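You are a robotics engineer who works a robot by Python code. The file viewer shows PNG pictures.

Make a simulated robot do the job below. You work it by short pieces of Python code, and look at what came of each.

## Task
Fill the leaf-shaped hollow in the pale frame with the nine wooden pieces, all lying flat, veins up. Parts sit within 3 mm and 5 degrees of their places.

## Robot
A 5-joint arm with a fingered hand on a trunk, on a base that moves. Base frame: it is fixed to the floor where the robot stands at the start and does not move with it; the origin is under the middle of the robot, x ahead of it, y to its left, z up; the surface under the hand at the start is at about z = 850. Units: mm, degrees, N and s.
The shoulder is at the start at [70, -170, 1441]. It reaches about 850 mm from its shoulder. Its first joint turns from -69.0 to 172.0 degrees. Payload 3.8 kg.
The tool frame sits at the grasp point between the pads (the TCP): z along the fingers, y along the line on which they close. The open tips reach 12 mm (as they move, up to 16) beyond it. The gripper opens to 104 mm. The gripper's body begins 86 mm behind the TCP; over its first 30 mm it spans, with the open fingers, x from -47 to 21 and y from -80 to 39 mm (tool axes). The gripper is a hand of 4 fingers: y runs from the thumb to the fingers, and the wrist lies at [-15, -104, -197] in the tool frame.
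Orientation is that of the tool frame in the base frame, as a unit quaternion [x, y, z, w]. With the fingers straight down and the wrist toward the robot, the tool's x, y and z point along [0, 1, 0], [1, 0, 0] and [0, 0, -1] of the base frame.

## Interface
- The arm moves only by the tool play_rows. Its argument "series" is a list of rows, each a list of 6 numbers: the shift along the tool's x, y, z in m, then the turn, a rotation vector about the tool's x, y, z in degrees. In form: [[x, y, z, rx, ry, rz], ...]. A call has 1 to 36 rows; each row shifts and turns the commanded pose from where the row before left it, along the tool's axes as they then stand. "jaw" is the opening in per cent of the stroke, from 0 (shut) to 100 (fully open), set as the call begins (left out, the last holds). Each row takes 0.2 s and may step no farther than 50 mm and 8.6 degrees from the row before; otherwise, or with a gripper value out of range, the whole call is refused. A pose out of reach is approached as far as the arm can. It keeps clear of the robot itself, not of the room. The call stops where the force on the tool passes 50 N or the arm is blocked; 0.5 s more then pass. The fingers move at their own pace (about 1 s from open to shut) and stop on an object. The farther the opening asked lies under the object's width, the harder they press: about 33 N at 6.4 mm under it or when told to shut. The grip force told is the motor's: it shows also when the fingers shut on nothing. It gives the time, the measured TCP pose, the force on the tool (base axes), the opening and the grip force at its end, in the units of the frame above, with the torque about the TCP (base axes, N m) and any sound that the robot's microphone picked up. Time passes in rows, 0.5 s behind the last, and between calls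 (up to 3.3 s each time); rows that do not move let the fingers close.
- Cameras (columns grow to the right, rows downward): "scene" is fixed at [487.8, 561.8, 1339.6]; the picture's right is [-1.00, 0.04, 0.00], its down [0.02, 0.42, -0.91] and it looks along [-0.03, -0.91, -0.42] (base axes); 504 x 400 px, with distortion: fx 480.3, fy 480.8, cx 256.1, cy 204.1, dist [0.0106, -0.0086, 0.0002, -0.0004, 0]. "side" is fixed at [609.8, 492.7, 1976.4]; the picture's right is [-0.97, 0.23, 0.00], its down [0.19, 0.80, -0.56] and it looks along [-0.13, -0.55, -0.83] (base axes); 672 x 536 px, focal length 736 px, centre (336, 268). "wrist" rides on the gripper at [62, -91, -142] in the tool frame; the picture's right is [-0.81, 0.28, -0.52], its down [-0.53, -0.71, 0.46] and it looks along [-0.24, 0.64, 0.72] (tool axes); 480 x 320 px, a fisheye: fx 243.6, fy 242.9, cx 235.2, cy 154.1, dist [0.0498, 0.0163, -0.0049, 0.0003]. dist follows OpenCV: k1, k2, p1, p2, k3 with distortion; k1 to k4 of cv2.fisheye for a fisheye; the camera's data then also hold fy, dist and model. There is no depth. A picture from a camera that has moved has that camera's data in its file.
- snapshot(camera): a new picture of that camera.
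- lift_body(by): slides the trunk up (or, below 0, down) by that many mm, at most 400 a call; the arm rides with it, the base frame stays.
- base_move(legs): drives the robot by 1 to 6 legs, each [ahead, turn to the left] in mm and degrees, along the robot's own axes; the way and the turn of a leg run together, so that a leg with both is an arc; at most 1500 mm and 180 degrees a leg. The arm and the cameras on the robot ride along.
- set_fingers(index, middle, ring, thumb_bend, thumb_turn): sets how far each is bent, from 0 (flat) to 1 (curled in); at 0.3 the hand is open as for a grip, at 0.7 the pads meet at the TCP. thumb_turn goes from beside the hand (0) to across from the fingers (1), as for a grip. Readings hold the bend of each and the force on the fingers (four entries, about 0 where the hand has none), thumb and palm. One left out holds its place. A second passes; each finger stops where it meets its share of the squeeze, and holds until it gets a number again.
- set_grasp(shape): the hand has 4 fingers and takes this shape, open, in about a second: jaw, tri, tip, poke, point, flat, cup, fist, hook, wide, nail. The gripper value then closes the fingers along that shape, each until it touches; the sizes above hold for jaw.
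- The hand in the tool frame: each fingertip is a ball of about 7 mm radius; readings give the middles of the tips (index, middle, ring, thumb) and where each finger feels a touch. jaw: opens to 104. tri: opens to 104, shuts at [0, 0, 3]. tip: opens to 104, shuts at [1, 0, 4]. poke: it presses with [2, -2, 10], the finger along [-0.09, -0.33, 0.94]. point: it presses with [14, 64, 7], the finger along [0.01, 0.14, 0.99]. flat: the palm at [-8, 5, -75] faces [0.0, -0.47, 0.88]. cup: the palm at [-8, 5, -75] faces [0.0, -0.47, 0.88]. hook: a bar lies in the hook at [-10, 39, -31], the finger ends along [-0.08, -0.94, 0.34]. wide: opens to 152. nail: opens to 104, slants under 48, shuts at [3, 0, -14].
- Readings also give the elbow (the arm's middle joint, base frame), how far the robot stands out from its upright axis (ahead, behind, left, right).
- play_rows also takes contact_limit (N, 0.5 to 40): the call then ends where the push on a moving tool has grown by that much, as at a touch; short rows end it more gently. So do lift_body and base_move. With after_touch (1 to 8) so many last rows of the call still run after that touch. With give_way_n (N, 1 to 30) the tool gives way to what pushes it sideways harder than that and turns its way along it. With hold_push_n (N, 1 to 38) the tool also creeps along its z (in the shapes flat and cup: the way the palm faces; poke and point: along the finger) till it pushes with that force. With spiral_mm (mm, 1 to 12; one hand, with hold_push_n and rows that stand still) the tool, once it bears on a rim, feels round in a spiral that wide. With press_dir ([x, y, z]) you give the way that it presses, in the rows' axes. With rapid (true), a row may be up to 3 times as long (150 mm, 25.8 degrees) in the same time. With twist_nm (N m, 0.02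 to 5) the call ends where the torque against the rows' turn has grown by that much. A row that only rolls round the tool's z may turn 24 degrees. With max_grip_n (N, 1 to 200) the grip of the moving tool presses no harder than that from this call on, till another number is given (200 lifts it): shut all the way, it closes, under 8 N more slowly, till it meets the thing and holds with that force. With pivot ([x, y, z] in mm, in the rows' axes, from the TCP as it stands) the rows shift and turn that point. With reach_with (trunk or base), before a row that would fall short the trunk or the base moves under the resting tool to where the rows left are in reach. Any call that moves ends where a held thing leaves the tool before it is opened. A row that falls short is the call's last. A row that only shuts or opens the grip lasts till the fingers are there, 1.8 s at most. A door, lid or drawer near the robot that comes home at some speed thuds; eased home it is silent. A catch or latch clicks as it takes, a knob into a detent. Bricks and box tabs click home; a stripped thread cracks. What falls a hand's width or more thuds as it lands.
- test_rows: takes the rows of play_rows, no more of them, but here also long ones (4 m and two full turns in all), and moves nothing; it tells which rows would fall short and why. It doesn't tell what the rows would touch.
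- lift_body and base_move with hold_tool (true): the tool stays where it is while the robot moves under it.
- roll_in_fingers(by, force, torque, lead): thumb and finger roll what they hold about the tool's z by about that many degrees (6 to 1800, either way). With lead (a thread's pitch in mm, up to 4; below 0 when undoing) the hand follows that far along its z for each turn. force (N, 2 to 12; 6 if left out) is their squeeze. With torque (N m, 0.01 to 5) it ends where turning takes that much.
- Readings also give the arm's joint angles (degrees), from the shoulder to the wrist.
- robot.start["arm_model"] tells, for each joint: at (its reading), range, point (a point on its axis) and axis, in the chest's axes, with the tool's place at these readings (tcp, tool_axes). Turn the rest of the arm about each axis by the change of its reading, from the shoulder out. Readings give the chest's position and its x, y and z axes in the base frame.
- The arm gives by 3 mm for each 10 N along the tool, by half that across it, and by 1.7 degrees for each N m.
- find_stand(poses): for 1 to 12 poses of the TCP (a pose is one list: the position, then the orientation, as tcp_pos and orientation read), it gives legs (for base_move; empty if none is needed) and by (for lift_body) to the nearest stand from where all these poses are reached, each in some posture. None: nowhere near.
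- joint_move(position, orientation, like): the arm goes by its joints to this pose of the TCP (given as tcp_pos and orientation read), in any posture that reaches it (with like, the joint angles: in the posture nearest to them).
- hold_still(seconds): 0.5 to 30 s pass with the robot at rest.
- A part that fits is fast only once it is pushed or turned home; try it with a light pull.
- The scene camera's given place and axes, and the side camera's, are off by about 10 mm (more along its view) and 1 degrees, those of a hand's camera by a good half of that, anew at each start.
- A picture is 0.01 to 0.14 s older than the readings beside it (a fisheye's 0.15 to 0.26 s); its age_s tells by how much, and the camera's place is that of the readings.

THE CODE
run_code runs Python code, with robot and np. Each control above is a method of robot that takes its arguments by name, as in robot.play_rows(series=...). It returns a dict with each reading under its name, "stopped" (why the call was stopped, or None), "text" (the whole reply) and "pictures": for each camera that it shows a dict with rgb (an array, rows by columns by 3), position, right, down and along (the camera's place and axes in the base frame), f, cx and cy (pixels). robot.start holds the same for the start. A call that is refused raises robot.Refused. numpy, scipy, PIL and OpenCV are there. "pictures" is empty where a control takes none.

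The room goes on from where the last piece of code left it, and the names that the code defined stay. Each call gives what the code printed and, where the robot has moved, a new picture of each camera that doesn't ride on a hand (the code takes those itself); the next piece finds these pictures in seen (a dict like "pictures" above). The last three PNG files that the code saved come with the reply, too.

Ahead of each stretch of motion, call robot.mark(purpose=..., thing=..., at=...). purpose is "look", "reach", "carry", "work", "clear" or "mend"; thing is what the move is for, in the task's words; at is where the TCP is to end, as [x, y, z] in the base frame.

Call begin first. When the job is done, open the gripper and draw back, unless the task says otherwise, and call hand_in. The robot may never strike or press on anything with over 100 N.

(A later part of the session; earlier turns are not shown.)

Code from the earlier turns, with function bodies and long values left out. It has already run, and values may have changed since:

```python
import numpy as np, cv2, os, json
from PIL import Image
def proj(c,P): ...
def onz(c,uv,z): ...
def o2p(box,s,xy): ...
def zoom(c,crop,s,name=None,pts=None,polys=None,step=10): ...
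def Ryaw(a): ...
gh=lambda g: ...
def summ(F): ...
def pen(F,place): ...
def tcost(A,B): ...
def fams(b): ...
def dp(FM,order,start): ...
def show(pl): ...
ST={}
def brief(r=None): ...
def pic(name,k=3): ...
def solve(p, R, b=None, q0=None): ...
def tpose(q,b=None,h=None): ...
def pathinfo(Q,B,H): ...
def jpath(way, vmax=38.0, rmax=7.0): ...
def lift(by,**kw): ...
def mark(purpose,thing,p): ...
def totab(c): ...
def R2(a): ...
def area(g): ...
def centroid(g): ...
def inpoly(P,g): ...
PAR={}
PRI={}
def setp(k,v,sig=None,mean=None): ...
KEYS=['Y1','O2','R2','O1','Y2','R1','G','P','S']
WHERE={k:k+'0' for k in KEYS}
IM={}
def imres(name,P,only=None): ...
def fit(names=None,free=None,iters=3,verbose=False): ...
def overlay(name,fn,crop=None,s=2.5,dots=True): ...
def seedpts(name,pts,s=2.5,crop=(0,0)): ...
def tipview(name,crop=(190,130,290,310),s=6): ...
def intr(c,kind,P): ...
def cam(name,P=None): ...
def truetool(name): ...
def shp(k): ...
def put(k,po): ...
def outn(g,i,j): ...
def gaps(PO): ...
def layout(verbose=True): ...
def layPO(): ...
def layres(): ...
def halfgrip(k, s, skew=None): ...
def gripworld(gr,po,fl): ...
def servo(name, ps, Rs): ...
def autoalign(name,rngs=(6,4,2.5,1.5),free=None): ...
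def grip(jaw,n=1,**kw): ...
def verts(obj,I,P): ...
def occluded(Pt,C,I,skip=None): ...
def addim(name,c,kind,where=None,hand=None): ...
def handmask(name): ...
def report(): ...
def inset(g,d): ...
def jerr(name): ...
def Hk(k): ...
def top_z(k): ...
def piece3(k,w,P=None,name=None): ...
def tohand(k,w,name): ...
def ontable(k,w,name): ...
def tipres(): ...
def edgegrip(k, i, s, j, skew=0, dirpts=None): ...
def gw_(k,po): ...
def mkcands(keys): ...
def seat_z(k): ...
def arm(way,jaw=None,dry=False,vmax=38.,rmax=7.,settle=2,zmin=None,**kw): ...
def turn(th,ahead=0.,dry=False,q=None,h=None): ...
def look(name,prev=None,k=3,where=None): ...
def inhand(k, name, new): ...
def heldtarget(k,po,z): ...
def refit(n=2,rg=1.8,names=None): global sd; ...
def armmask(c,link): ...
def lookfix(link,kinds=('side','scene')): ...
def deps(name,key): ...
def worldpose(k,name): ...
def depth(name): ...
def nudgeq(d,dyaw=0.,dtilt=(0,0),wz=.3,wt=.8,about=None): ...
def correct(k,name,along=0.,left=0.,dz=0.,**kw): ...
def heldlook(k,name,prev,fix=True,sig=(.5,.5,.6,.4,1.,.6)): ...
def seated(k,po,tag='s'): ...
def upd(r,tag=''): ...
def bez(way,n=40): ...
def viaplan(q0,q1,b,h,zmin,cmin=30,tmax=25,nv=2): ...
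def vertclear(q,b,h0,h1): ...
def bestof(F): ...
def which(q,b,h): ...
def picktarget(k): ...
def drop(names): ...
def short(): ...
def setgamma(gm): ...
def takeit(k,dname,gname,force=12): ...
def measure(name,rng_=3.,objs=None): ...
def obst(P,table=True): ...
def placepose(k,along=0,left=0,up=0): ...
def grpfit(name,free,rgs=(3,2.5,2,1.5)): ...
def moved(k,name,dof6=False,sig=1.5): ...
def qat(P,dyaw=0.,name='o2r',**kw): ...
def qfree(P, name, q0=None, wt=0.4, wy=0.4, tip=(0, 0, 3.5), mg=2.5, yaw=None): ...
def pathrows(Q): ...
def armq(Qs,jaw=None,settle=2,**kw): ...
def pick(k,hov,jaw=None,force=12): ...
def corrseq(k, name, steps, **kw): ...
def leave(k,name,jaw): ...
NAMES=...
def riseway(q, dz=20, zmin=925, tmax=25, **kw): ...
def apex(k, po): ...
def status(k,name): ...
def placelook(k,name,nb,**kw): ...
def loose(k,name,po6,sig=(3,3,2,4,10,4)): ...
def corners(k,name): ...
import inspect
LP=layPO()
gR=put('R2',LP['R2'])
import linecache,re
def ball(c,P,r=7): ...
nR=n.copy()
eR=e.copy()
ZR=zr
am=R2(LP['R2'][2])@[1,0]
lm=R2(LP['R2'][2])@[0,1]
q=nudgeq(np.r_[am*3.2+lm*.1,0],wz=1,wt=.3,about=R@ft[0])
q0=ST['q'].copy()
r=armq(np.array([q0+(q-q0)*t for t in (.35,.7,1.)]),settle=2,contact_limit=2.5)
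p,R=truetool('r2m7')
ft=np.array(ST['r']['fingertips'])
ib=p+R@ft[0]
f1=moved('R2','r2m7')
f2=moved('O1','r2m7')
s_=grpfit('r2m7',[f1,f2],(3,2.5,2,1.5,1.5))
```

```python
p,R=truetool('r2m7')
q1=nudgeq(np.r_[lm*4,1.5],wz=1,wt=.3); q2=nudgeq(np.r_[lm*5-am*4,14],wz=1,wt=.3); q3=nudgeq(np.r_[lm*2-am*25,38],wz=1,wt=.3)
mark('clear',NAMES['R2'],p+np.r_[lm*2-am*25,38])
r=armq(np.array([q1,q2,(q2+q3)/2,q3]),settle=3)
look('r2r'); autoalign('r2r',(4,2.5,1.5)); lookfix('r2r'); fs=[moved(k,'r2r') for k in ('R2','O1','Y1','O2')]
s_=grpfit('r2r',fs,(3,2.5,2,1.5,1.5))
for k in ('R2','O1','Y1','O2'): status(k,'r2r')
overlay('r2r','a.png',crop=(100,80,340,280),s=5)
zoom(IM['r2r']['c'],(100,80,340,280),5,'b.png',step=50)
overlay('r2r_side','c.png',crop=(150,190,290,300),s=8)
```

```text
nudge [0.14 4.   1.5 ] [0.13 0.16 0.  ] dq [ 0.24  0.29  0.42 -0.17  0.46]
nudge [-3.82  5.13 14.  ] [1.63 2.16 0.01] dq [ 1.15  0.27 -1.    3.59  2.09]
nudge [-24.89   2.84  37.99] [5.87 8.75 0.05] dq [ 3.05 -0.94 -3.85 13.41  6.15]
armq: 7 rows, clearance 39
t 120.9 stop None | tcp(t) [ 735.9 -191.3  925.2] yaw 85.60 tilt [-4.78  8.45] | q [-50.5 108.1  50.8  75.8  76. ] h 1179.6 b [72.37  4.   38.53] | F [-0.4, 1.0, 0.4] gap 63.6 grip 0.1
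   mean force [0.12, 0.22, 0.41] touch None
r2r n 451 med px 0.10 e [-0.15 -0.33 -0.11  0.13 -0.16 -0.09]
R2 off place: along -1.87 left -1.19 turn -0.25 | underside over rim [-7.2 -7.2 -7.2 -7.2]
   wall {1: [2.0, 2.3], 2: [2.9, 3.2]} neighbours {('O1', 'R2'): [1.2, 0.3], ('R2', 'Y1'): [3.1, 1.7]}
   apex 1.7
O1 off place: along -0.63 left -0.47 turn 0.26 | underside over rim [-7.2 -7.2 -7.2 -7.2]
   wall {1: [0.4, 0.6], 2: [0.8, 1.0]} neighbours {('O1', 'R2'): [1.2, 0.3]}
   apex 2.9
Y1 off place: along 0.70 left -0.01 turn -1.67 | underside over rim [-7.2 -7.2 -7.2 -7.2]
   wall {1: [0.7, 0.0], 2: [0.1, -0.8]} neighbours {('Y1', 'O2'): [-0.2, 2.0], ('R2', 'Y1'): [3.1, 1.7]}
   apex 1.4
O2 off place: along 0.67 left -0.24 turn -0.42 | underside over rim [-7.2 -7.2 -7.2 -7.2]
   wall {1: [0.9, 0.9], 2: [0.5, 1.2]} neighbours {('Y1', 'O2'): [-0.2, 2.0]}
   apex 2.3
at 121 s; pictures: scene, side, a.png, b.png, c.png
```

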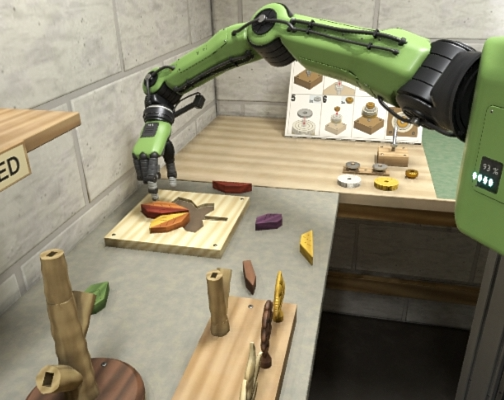

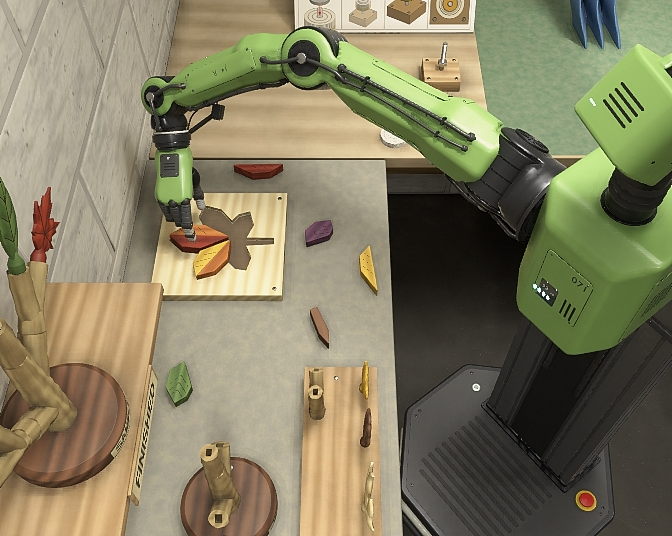

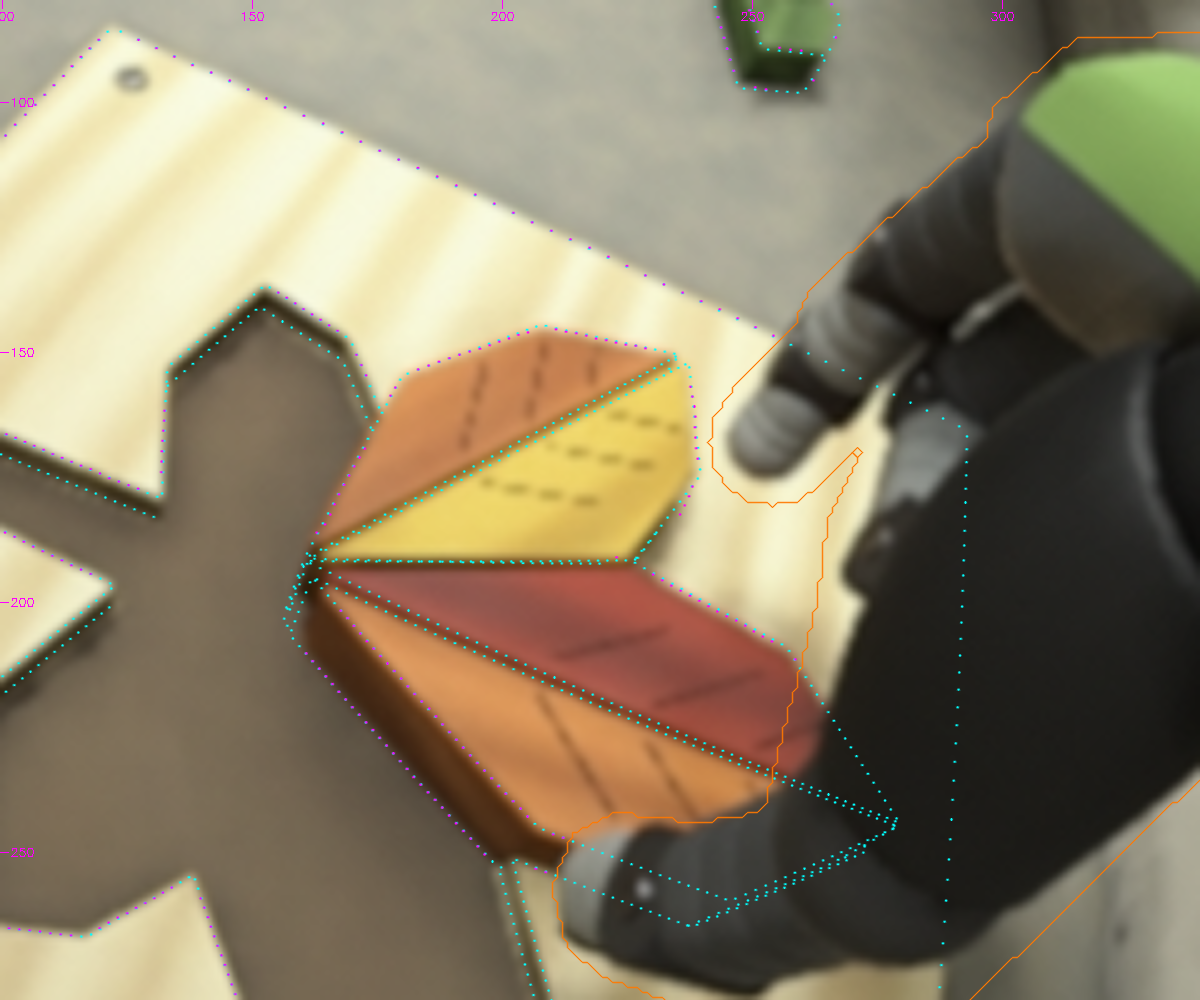

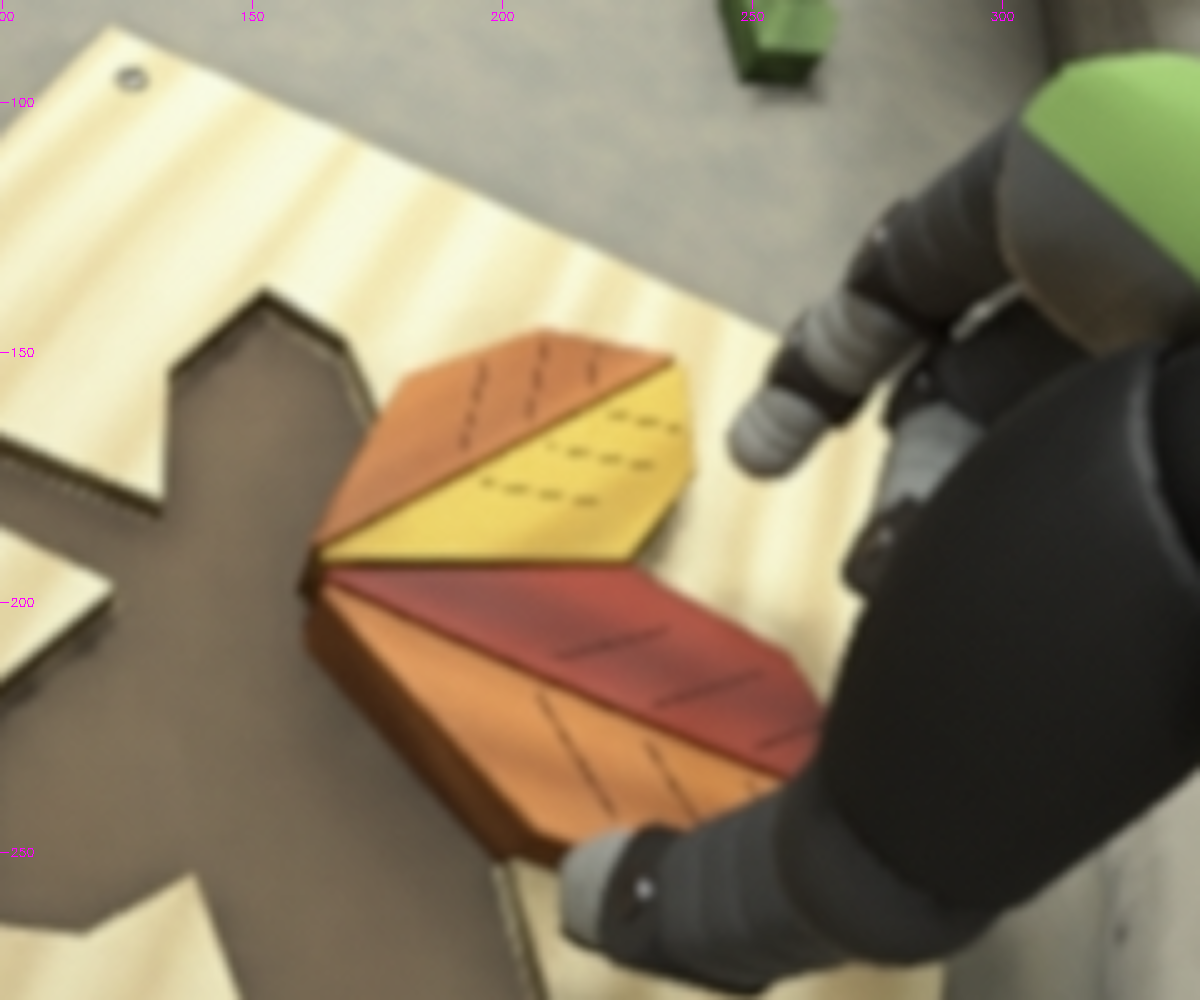

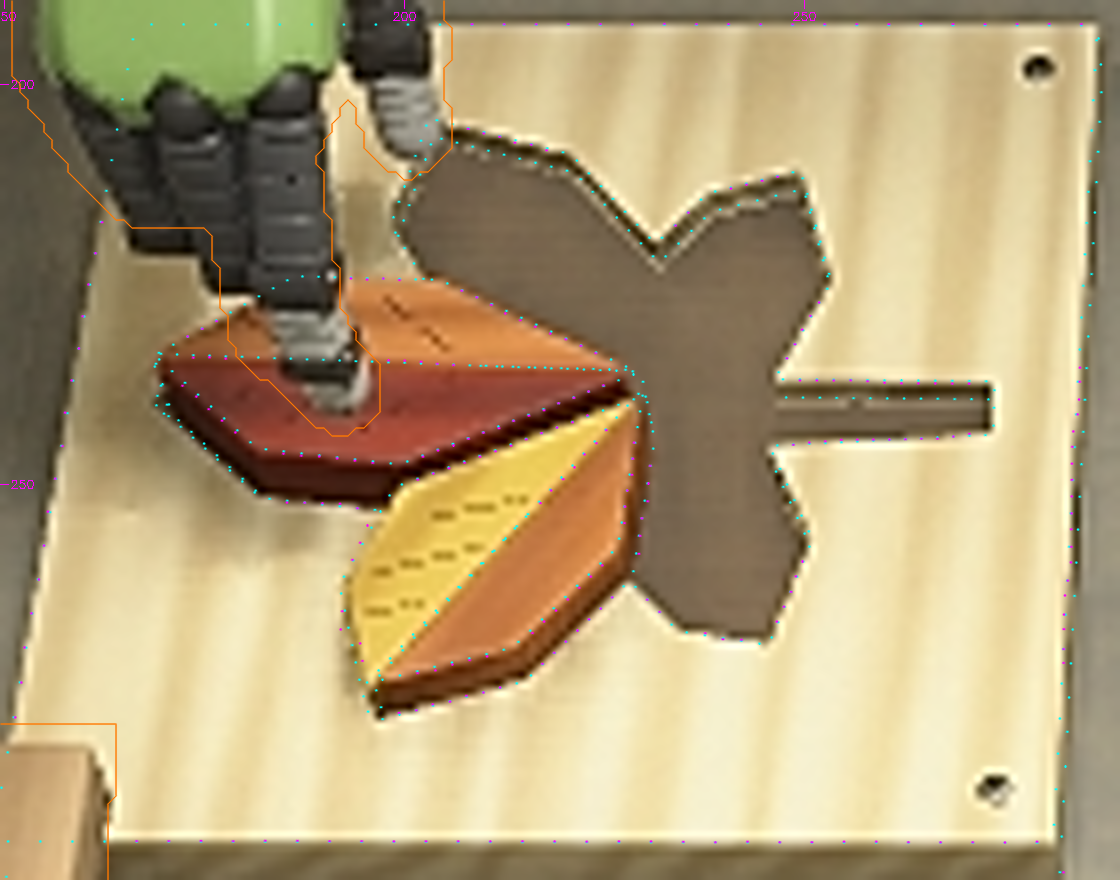

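```python
import time
drop(['r2p3','r2m1','r2m2','r2m3','r2m4','r2m5','r2m6','r2p1'])
# the same rest pose in the last two pictures
for k in ('R2','O1','Y1','O2'):
    for nm in IM:
        if nm.startswith('r2m7'): IM[nm]['where'][k]=WHERE[k]
drop(['xx'])
for k in ('R2','O1','Y1','O2'):
    x=PAR['po_'+WHERE[k]]; PRI['po_'+WHERE[k]]=(x.copy(),np.array([3,3,3,1e-3,1e-3,1e-3]))
t0=time.time(); refit(2,1.8); print(time.time()-t0); short()
for k in ('R2','O1','Y1','O2'): status(k,'r2r')
LP=layPO(); print({k:put(k,LP[k]).round(1).tolist() for k in KEYS})
```

```text
n 21500 median |r| px 0.083
52.48249864578247
zt [851.78] Hf [19.86] D [7.52] tb [0.] gaps [0.82 1.31] 0.17 cw [-2.35 -1.62  5.32 -0.65  0.58  0.46] [-0.1  -0.94 -0.32 -0.1   0.26] {'Y1': 19.3, 'O2': 20.1, 'R2': 23.7, 'O1': 22.3, 'Y2': 20.0, 'R1': 20.2, 'G': 17.6, 'P': 17.6, 'S': 22.2}
R2 off place: along -2.56 left -1.00 turn 0.39 | underside over rim [-7.5 -7.5 -7.5 -7.5]
   wall {1: [2.1, 2.0], 2: [3.3, 3.0]} neighbours {('O1', 'R2'): [0.3, 1.3], ('R2', 'Y1'): [3.7, 1.4]}
   apex 2.9
O1 off place: along -0.55 left -0.30 turn -0.02 | underside over rim [-7.5 -7.5 -7.5 -7.5]
   wall {1: [0.9, 0.8], 2: [0.9, 0.9]} neighbours {('O1', 'R2'): [0.3, 1.3]}
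   apex 2.8
Y1 off place: along 0.34 left 0.45 turn -1.91 | underside over rim [-7.5 -7.5 -7.5 -7.5]
   wall {1: [1.4, 0.7], 2: [0.7, -0.4]} neighbours {('Y1', 'O2'): [-0.9, 2.4], ('R2', 'Y1'): [3.7, 1.4]}
   apex 1.6
O2 off place: along 0.53 left -0.07 turn -0.06 | underside over rim [-7.5 -7.5 -7.5 -7.5]
   wall {1: [0.9, 0.9], 2: [0.5, 0.8]} neighbours {('Y1', 'O2'): [-0.9, 2.4]}
   apex 2.4
{'Y1': [[679.5, -184.0], [732.8, -156.1], [741.3, -128.7], [732.2, -100.9]], 'O2': [[677.7, -184.1], [679.2, -138.9], [700.2, -111.2], [730.1, -101.3]], 'R2': [[680.1, -185.2], [732.5, -157.8], [765.8, -161.9], [793.3, -188.0]], 'O1': [[680.9, -186.7], [728.6, -212.5], [762.7, -213.5], [793.0, -189.6]], 'Y2': [[679.9, -187.6], [727.6, -213.4], [744.7, -241.8], [739.6, -271.6]], 'R1': [[678.4, -187.5], [682.2, -235.7], [705.2, -262.3], [738.8, -272.7]], 'G': [[677.2, -186.5], [650.5, -196.2], [639.4, -223.6], [649.0, -257.6], [670.0, -250.7], [680.9, -235.6]], 'P': [[676.3, -184.7], [650.8, -176.8], [638.5, -149.9], [646.0, -121.7], [665.8, -125.2], [677.7, -138.6]], 'S': [[675.8, -185.8], [651.0, -195.0], [599.5, -195.1], [598.2, -181.2], [649.3, -177.5]]}
at 121 s; pictures: none, as the robot has not moved
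```

```python
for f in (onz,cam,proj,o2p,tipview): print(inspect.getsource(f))
zoom(IM['r2m7']['c'],(135,122,175,165),24,'a.png',step=5)
zoom(IM['r2r']['c'],(148,178,188,218),24,'b.png',step=5)
for i in range(95,110):
    pass
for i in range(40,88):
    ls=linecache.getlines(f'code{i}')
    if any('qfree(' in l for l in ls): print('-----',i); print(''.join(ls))
```

```text
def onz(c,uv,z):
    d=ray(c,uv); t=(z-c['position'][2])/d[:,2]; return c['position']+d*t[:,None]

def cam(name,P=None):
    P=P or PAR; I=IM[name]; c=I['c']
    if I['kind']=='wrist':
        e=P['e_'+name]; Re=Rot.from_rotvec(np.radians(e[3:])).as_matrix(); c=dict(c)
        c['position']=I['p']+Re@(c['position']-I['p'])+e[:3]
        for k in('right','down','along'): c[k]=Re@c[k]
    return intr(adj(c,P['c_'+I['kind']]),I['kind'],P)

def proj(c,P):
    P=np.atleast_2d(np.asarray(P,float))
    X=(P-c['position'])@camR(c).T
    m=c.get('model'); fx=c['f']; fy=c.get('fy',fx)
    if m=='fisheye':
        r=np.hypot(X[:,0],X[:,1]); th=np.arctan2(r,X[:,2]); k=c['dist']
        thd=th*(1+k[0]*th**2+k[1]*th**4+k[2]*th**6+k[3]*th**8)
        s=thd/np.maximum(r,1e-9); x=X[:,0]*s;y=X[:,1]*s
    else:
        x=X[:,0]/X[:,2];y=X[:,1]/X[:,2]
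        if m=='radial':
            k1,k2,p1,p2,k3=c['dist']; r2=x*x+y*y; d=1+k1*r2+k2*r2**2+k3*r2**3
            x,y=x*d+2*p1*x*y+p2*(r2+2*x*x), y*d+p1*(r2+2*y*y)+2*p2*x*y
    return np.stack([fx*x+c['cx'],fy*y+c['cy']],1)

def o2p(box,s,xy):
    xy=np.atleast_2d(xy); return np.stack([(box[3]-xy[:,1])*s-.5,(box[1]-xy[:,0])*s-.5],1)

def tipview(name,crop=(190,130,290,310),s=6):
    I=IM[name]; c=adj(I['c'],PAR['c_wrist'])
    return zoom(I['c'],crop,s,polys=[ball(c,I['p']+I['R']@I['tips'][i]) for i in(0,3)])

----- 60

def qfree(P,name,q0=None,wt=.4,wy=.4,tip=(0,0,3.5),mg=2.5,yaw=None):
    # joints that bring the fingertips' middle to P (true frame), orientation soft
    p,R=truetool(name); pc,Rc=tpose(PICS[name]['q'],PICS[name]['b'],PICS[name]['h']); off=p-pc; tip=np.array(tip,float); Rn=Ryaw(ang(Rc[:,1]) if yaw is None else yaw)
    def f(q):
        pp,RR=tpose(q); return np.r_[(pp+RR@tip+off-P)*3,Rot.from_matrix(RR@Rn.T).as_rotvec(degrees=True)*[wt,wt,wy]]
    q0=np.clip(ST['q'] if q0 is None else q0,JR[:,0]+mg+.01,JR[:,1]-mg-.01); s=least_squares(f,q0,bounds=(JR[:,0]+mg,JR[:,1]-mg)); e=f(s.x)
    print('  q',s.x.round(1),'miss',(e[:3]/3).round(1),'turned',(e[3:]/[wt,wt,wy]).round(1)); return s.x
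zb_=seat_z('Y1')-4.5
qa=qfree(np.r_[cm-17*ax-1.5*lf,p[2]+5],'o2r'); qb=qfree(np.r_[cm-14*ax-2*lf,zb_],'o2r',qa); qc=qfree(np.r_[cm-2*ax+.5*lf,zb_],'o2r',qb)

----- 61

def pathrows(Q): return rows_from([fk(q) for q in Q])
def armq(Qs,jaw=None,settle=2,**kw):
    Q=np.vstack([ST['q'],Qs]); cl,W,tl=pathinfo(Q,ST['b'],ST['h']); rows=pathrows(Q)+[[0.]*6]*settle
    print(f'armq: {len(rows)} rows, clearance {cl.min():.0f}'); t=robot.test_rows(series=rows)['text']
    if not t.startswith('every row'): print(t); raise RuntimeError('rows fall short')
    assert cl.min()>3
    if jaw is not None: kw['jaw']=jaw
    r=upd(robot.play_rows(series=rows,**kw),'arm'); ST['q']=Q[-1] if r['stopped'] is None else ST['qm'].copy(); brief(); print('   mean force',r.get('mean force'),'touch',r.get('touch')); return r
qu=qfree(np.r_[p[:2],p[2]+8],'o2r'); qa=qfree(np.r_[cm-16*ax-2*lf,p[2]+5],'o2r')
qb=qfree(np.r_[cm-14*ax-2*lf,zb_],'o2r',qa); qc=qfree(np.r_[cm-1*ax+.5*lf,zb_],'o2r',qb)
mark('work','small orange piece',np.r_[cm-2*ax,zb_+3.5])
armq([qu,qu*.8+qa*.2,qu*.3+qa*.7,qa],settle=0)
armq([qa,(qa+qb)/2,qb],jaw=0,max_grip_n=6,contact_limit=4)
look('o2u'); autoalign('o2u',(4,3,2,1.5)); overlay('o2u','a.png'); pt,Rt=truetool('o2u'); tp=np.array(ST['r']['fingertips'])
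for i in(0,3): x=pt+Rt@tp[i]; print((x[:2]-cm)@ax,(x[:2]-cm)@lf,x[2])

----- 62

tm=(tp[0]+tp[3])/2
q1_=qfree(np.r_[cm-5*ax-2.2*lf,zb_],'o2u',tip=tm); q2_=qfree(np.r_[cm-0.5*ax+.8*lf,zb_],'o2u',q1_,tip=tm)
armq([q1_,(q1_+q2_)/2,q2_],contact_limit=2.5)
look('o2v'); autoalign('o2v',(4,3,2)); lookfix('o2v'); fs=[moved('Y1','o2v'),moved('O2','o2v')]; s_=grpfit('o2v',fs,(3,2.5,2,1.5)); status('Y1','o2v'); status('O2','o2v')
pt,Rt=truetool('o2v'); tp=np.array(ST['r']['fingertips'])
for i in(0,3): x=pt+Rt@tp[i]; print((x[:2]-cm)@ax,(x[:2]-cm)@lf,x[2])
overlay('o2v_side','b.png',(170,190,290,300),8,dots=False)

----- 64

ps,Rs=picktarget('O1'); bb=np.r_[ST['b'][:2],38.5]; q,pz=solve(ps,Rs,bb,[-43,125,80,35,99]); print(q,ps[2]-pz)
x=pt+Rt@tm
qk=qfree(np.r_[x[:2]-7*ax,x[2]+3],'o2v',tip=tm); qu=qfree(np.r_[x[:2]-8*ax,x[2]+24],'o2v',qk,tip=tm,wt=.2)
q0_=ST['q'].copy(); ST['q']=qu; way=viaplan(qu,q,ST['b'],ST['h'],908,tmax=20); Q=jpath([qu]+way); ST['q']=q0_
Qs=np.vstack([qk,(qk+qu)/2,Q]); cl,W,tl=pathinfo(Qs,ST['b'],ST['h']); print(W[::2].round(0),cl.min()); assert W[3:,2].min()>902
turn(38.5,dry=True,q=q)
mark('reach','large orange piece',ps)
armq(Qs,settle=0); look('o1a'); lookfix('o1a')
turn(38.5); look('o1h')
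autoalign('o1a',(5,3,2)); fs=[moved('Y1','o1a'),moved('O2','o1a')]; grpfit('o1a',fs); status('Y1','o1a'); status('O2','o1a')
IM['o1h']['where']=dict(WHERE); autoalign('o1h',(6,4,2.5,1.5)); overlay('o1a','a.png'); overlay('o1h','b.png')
at 121 s; pictures: a.png, b.png
```

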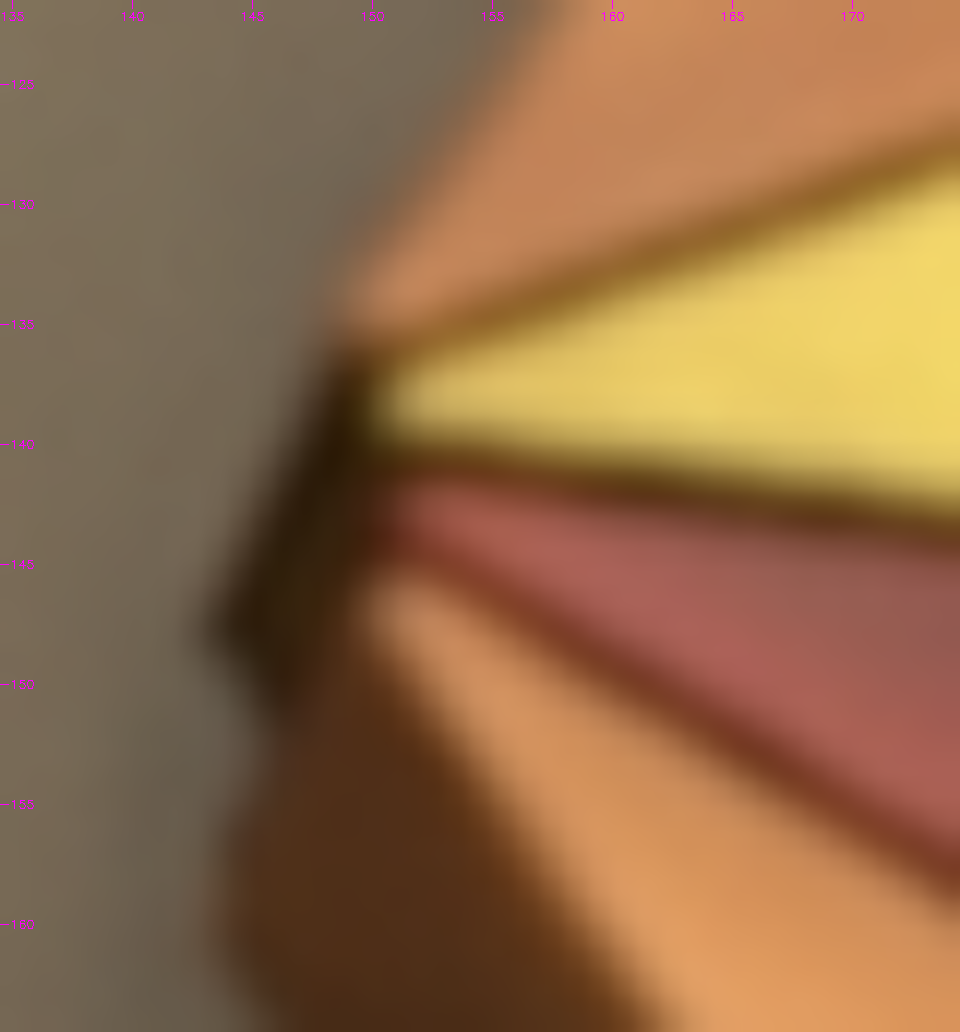

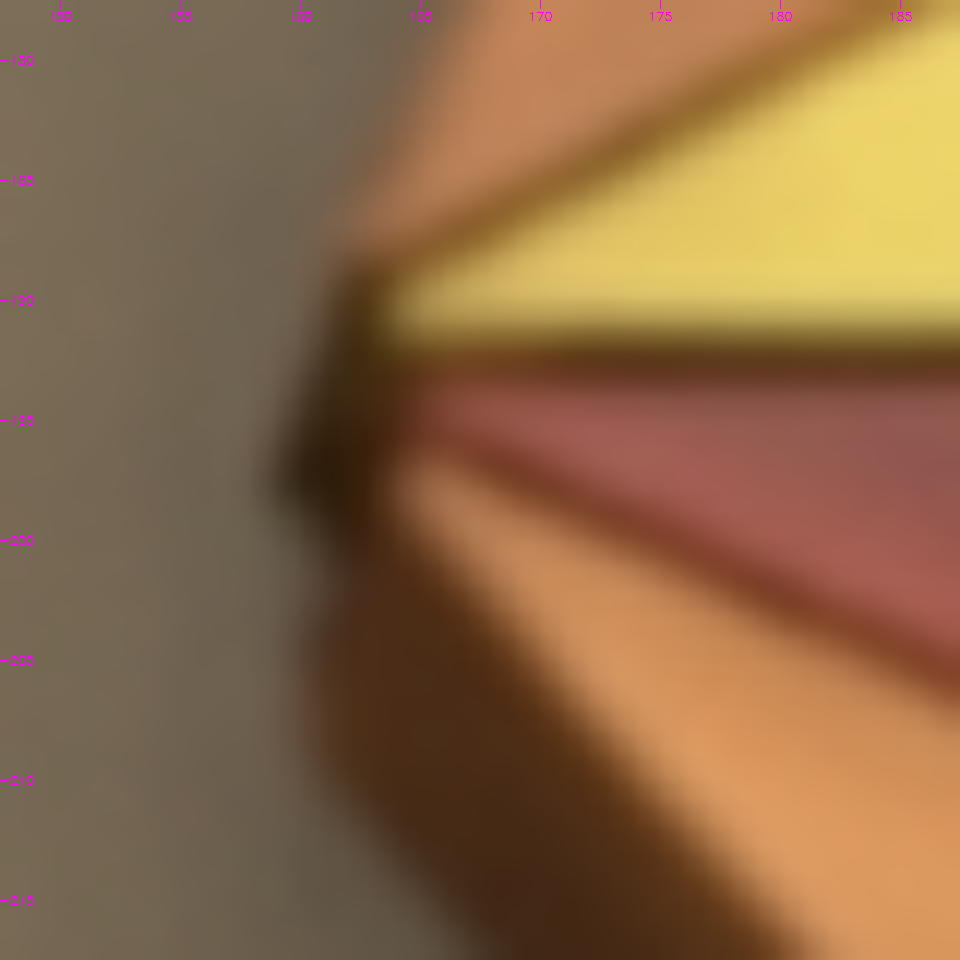

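```python
ZR=PAR['zt'][0]+PAR['Hf'][0]
T1={'O2':[(148.4,134.2),(149.3,136.2)],'Y1':[(149.8,137.3),(150.0,140.3)],'R2':[(150.6,141.3),(150.2,143.5)],'O1':[(150.5,145.2),(149.6,147.3)]}
T2={'O2':[(161.5,186.8),(162.4,188.6)],'Y1':[(163.2,189.6),(163.3,192.0)],'R2':[(164.3,193.4),(164.1,195.3)],'O1':[(164.3,196.8),(163.7,198.6)]}
for nm,T in (('r2m7',T1),('r2r',T2)):
    c=cam(nm)
    for k in T: print(nm,k,onz(c,np.array(T[k]),seat_z(k))[:,:2].round(1).tolist(),'model',piece3(k,WHERE[k],None,nm)[0][0].round(1))
print(ZR,{k:round(seat_z(k)-ZR,1) for k in KEYS})
```

```text
r2m7 O2 [[677.5, -179.0], [678.7, -180.1]] model [ 678.  -183.7  884.3]
r2m7 Y1 [[679.4, -180.1], [680.6, -182.1]] model [ 678.  -182.1  883.4]
r2m7 R2 [[681.5, -185.5], [682.0, -187.1]] model [ 677.5 -186.5  887.9]
r2m7 O1 [[682.7, -187.3], [682.9, -189.0]] model [ 680.3 -186.9  886.5]
r2r O2 [[677.0, -178.6], [678.4, -179.9]] model [ 678.  -183.7  884.3]
r2r Y1 [[679.3, -179.9], [680.2, -182.0]] model [ 678.  -182.1  883.4]
r2r R2 [[681.5, -185.5], [682.0, -187.2]] model [ 677.5 -186.5  887.9]
r2r O1 [[682.7, -187.6], [682.8, -189.3]] model [ 680.3 -186.9  886.5]
871.6382412656671 {'Y1': np.float64(11.7), 'O2': np.float64(12.6), 'R2': np.float64(16.2), 'O1': np.float64(14.8), 'Y2': np.float64(12.5), 'R1': np.float64(12.7), 'G': np.float64(10.0), 'P': np.float64(10.1), 'S': np.float64(14.7)}
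at 121 s; pictures: none, as the robot has not moved
```

```python
ft=np.array(ST['r']['fingertips']); th_=ft[3]; zb=ZR+14.2
for yw in (86,92,98):
    print('yaw',yw)
    qb=qfree(np.r_[669.5,-189,zb],'r2r',tip=th_,yaw=yw,wy=.3); qc=qfree(np.r_[678.3,-187.5,zb],'r2r',qb,tip=th_,yaw=yw,wy=.3)
    p0,R0=truetool('r2r'); off=p0-tpose(ST['q'])[0]
    for q in(qb,qc):
        pp,RR=tpose(q); print('   index',(pp+off+RR@ft[0]).round(1),'thumb',(pp+off+RR@ft[3]).round(1),'mid',(pp+off+RR@[-12,30,-23]).round(0),'clear',pathinfo(np.array([q,q]),ST['b'],ST['h'])[0].min())
    q,pz=solve(np.r_[673,-188,0]-Ryaw(yw)@th_,Ryaw(yw)); print('   upright q',q.round(1),'h',zb+3.1-off[2]-pz)
```

```text
yaw 86
  q [-51.3 107.3  62.6  77.   74.1] miss [ 0.1  0.  -0. ] turned [10.  17.1  8.4]
  q [-51.1 107.9  62.5  75.   74.2] miss [ 0.1  0.  -0. ] turned [ 9.  15.4  7.6]
   index [ 665.3 -112.2  898.1] thumb [ 669.6 -189.   885.8] mid [ 685. -123.  919.] clear 62.21161779187173
   index [ 674.9 -110.4  896.7] thumb [ 678.4 -187.5  885.8] mid [ 694. -121.  918.] clear 59.97514340133489
   upright q [-56.4 103.2  78.7  38.4  63.7] h 1288.3737725894753
yaw 92
  q [-52.1 108.1  62.3  78.8  69.9] miss [ 0.1  0.  -0. ] turned [ 9.3 16.3  7. ]
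  q [-52.  108.7  62.3  76.8  69.9] miss [ 0.1  0.  -0. ] turned [ 8.3 14.6  6.2]
   index [ 659.3 -112.9  899.2] thumb [ 669.6 -189.   885.8] mid [ 679. -123.  920.] clear 60.31844272399485
   index [ 668.7 -111.1  897.6] thumb [ 678.4 -187.5  885.8] mid [ 688. -121.  919.] clear 58.02198242965392
   upright q [-57.5 104.8  77.4  42.6  59.8] h 1284.296359350044
yaw 98
  q [-53.1 109.   62.   80.6  65.6] miss [ 0.1  0.  -0. ] turned [ 8.7 15.6  5.6]
  q [-53.  109.6  61.9  78.7  65.6] miss [ 0.1  0.  -0. ] turned [ 7.8 13.9  4.9]
   index [ 653.2 -114.2  900.1] thumb [ 669.6 -189.   885.8] mid [ 674. -123.  922.] clear 58.13250932358028
   index [ 662.4 -112.3  898.4] thumb [ 678.4 -187.5  885.8] mid [ 682. -121.  921.] clear 55.751812714465814
   upright q [-58.7 106.5  76.1  46.6  55.8] h 1280.780637478055
at 121 s; pictures: none, as the robot has not moved
```

```python
qa0=qfree(np.r_[684,-205,ZR+34],'r2r',tip=th_,yaw=86,wy=.3); qa=qfree(np.r_[669,-191,ZR+25],'r2r',qa0,tip=th_,yaw=86,wy=.3); qb=qfree(np.r_[669,-189,zb],'r2r',qa,tip=th_,yaw=86,wy=.3)
Q=np.vstack([jpath([ST['q'],qa0,qa],vmax=25)[1:],qb])
for q in Q:
    pp,RR=tpose(q); print((pp+off+RR@ft[0]).round(0),(pp+off+RR@ft[3]).round(0))
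qc=qfree(np.r_[678,-187.5,zb],'r2r',qb,tip=th_,yaw=86,wy=.3)
mark('mend',NAMES['R2'],tpose(qc)[0]+off)
armq(Q,settle=3)
look('r2u'); autoalign('r2u',(4,3,2,1.5)); pt,Rt=truetool('r2u'); tp=np.array(ST['r']['fingertips'])
print('index',pt+Rt@tp[0],'thumb',pt+Rt@tp[3],ZR)
overlay('r2u','a.png',crop=(120,120,360,320),s=5); Image.fromarray(tipview('r2u',(160,140,300,300),7)).save('b.png')
```

```text
q [-50.6 107.6  57.2  81.6  74.5] miss [ 0.1  0.  -0. ] turned [ 9.8 16.2  8. ]
  q [-50.7 107.5  61.2  80.1  74.9] miss [ 0.1  0.  -0. ] turned [10.7 18.3  9. ]
  q [-51.3 107.3  62.6  77.1  74.1] miss [ 0.1  0.  -0. ] turned [10.1 17.2  8.5]
[ 731. -150.  923.] [ 727. -228.  917.]
[ 719. -144.  921.] [ 717. -222.  913.]
[ 700. -135.  917.] [ 700. -212.  908.]
[ 681. -125.  914.] [ 684. -202.  903.]
[ 670. -118.  912.] [ 674. -195.  899.]
[ 664. -114.  910.] [ 669. -191.  897.]
[ 665. -112.  898.] [ 669. -189.  886.]
  q [-51.1 107.9  62.5  75.1  74.2] miss [ 0.1  0.  -0. ] turned [ 9.  15.4  7.6]
armq: 10 rows, clearance 39
t 123.7 stop None | tcp(t) [ 669.2 -149.   895.4] yaw 92.49 tilt [-10.13  17.48] | q [-51.2 106.9  62.8  76.9  74.4] h 1179.6 b [72.39  3.99 38.53] | F [0.5, 0.3, 0.7] gap 63.6 grip 0.0
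   mean force [-0.08, 0.17, -0.22] touch None
r2u n 460 med px 0.09 e [-2.48  0.08  0.17 -0.04 -0.1  -0.06]
index [ 663.75 -110.31  898.2 ] thumb [ 667.28 -187.1   885.51] 871.6382412656671
at 124 s; pictures: scene, side, a.png, b.png
```

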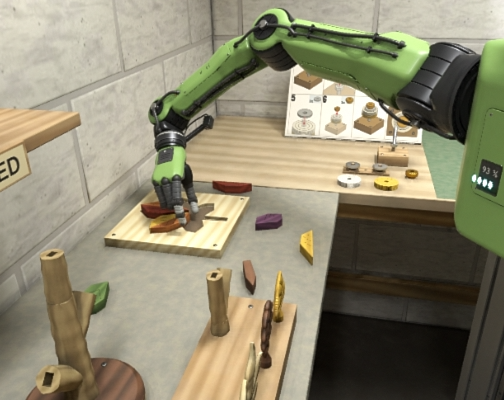

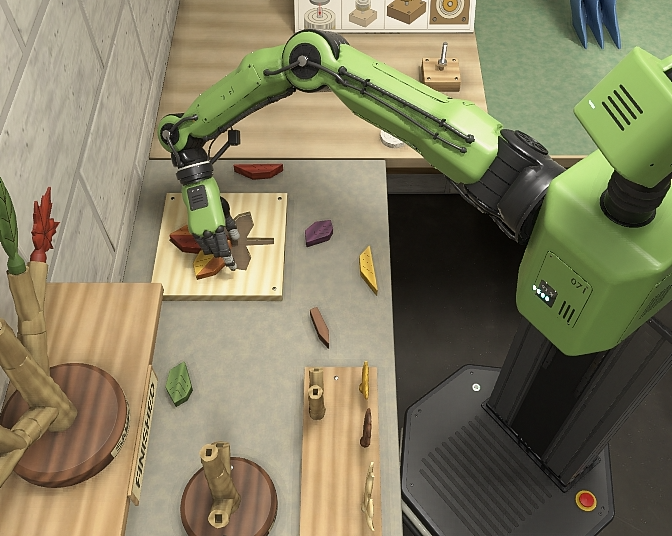

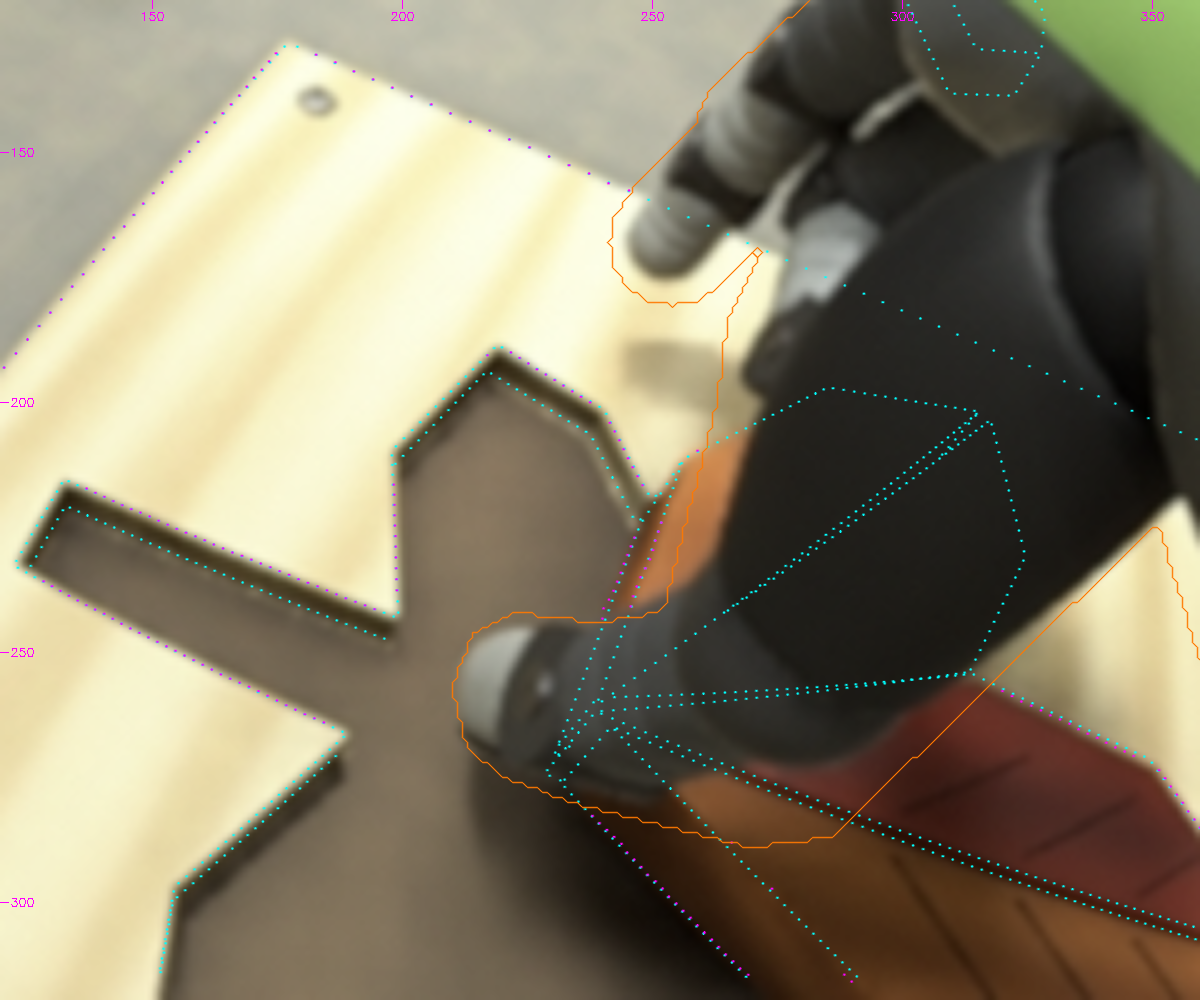

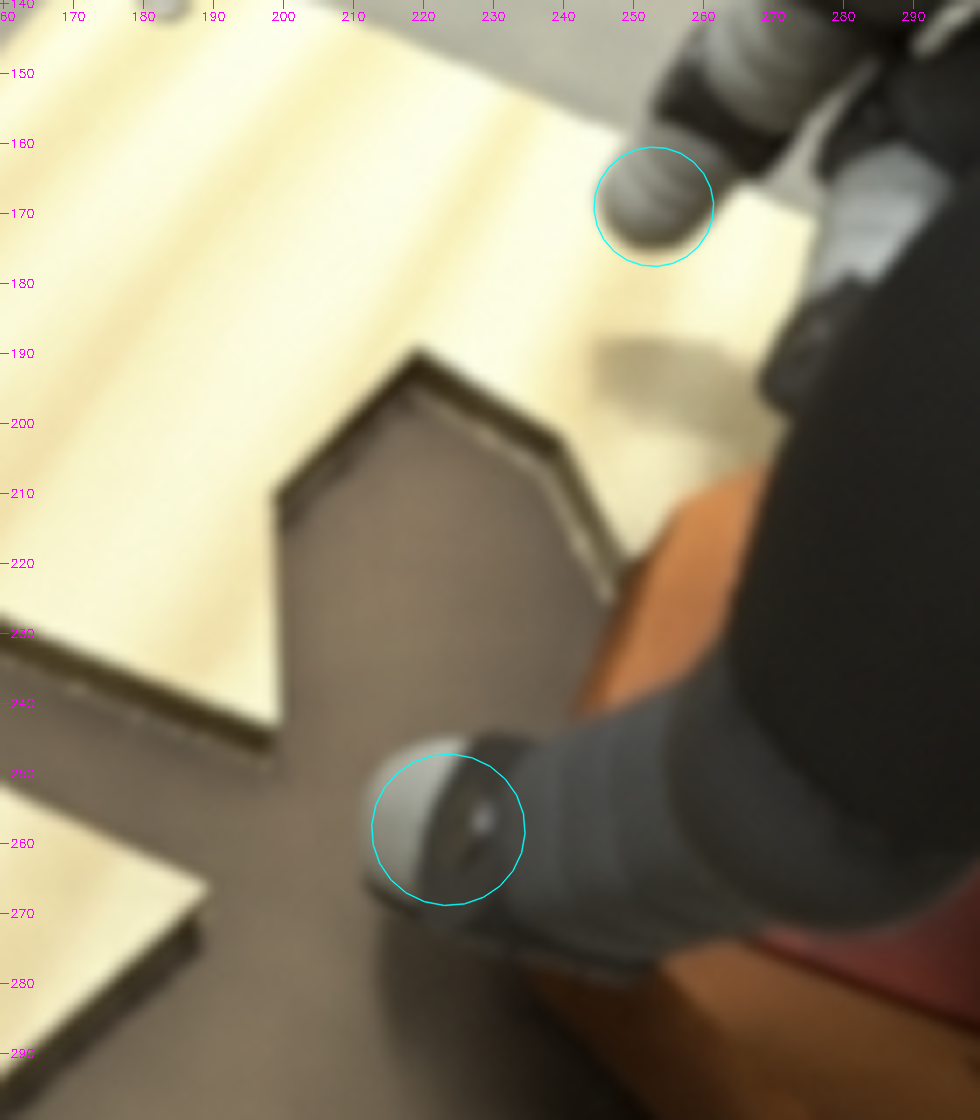

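```python
th_=tp[3]
q1=qfree(np.r_[671,-188.2,zb-.5],'r2u',tip=th_,yaw=86,wy=.3); q2=qfree(np.r_[677.8,-187.8,zb-.5],'r2u',q1,tip=th_,yaw=86,wy=.3)
r=armq(np.array([q1+(q2-q1)*t for t in (0,.3,.5,.68,.85,1)]),settle=2,contact_limit=2.0); print(r['finger forces'],r['fingertips'])
look('r2v'); autoalign('r2v',(4,3,2,1.5)); pt,Rt=truetool('r2v'); tp=np.array(ST['r']['fingertips'])
print('index',pt+Rt@tp[0],'thumb',pt+Rt@tp[3], 'touch',[None if t is None else (pt+Rt@np.array(t)).round(1) for t in r['touch']])
lookfix('r2v'); fs=[moved(k,'r2v',sig=2) for k in ('R2','O1')]; s_=grpfit('r2v',fs,(4,3,2.5,2,1.5)); print(s_)
for k in ('R2','O1'): status(k,'r2v')
overlay('r2v','a.png',crop=(170,130,410,320),s=5)
overlay('r2v_side','c.png',crop=(150,190,290,300),s=8)
```

```text
q [-51.3 107.4  62.3  76.6  74. ] miss [ 0.1  0.  -0. ] turned [ 9.7 16.5  8.1]
  q [-51.2 107.8  62.1  75.2  74. ] miss [ 0.1  0.  -0. ] turned [ 8.9 15.2  7.5]
armq: 8 rows, clearance 60
t 125.5 stop None | tcp(t) [ 679.5 -150.7  893.9] yaw 92.07 tilt [-8.77 15.52] | q [-51.4 107.5  62.2  75.1  74. ] h 1179.6 b [72.39  3.96 38.53] | F [-0.5, -1.0, 0.0] gap 63.8 grip 0.0
   mean force [-0.75, -0.25, -0.07] touch [None, None, None, [-2.9, -34.0, 3.2]]
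[0.1, 0.0, 0.0, 0.0, 0.9, 0.1] [[-0.1, 38.1, 4.2], [-9.8, -4.7, -47.0], [-26.0, -7.6, -55.4], [0.7, -39.7, 2.7]]
r2v n 439 med px 0.14 e [-1.65  0.8  -0.27  0.22 -0.02 -0.11]
index [ 675.41 -112.25  895.83] thumb [ 677.69 -189.31  885.3 ] touch [None, None, None, array([ 680.8, -183.3,  884.8])]
{'e_r2v': array([0.04, 0.05, 0.06, 0.05, 0.02, 0.02]), 'po_R2_r2v_s': array([0.17, 0.15, 0.23, 0.  , 0.  , 0.  ]), 'po_O1_r2v_s': array([0.39, 0.24, 0.44, 0.  , 0.  , 0.  ])}
R2 off place: along -0.44 left 0.24 turn -0.53 | underside over rim [-7.5 -7.5 -7.5 -7.5]
   wall {1: [0.5, 1.0], 2: [1.1, 1.4]} neighbours {('O1', 'R2'): [0.5, 2.0], ('R2', 'Y1'): [2.7, 1.4]}
   apex 2.0
O1 off place: along 0.32 left 0.45 turn -1.25 | underside over rim [-7.5 -7.5 -7.5 -7.5]
   wall {1: [1.8, 1.0], 2: [0.7, -0.1]} neighbours {('O1', 'R2'): [0.5, 2.0]}
   apex 2.4
at 126 s; pictures: scene, side, a.png, c.png
```

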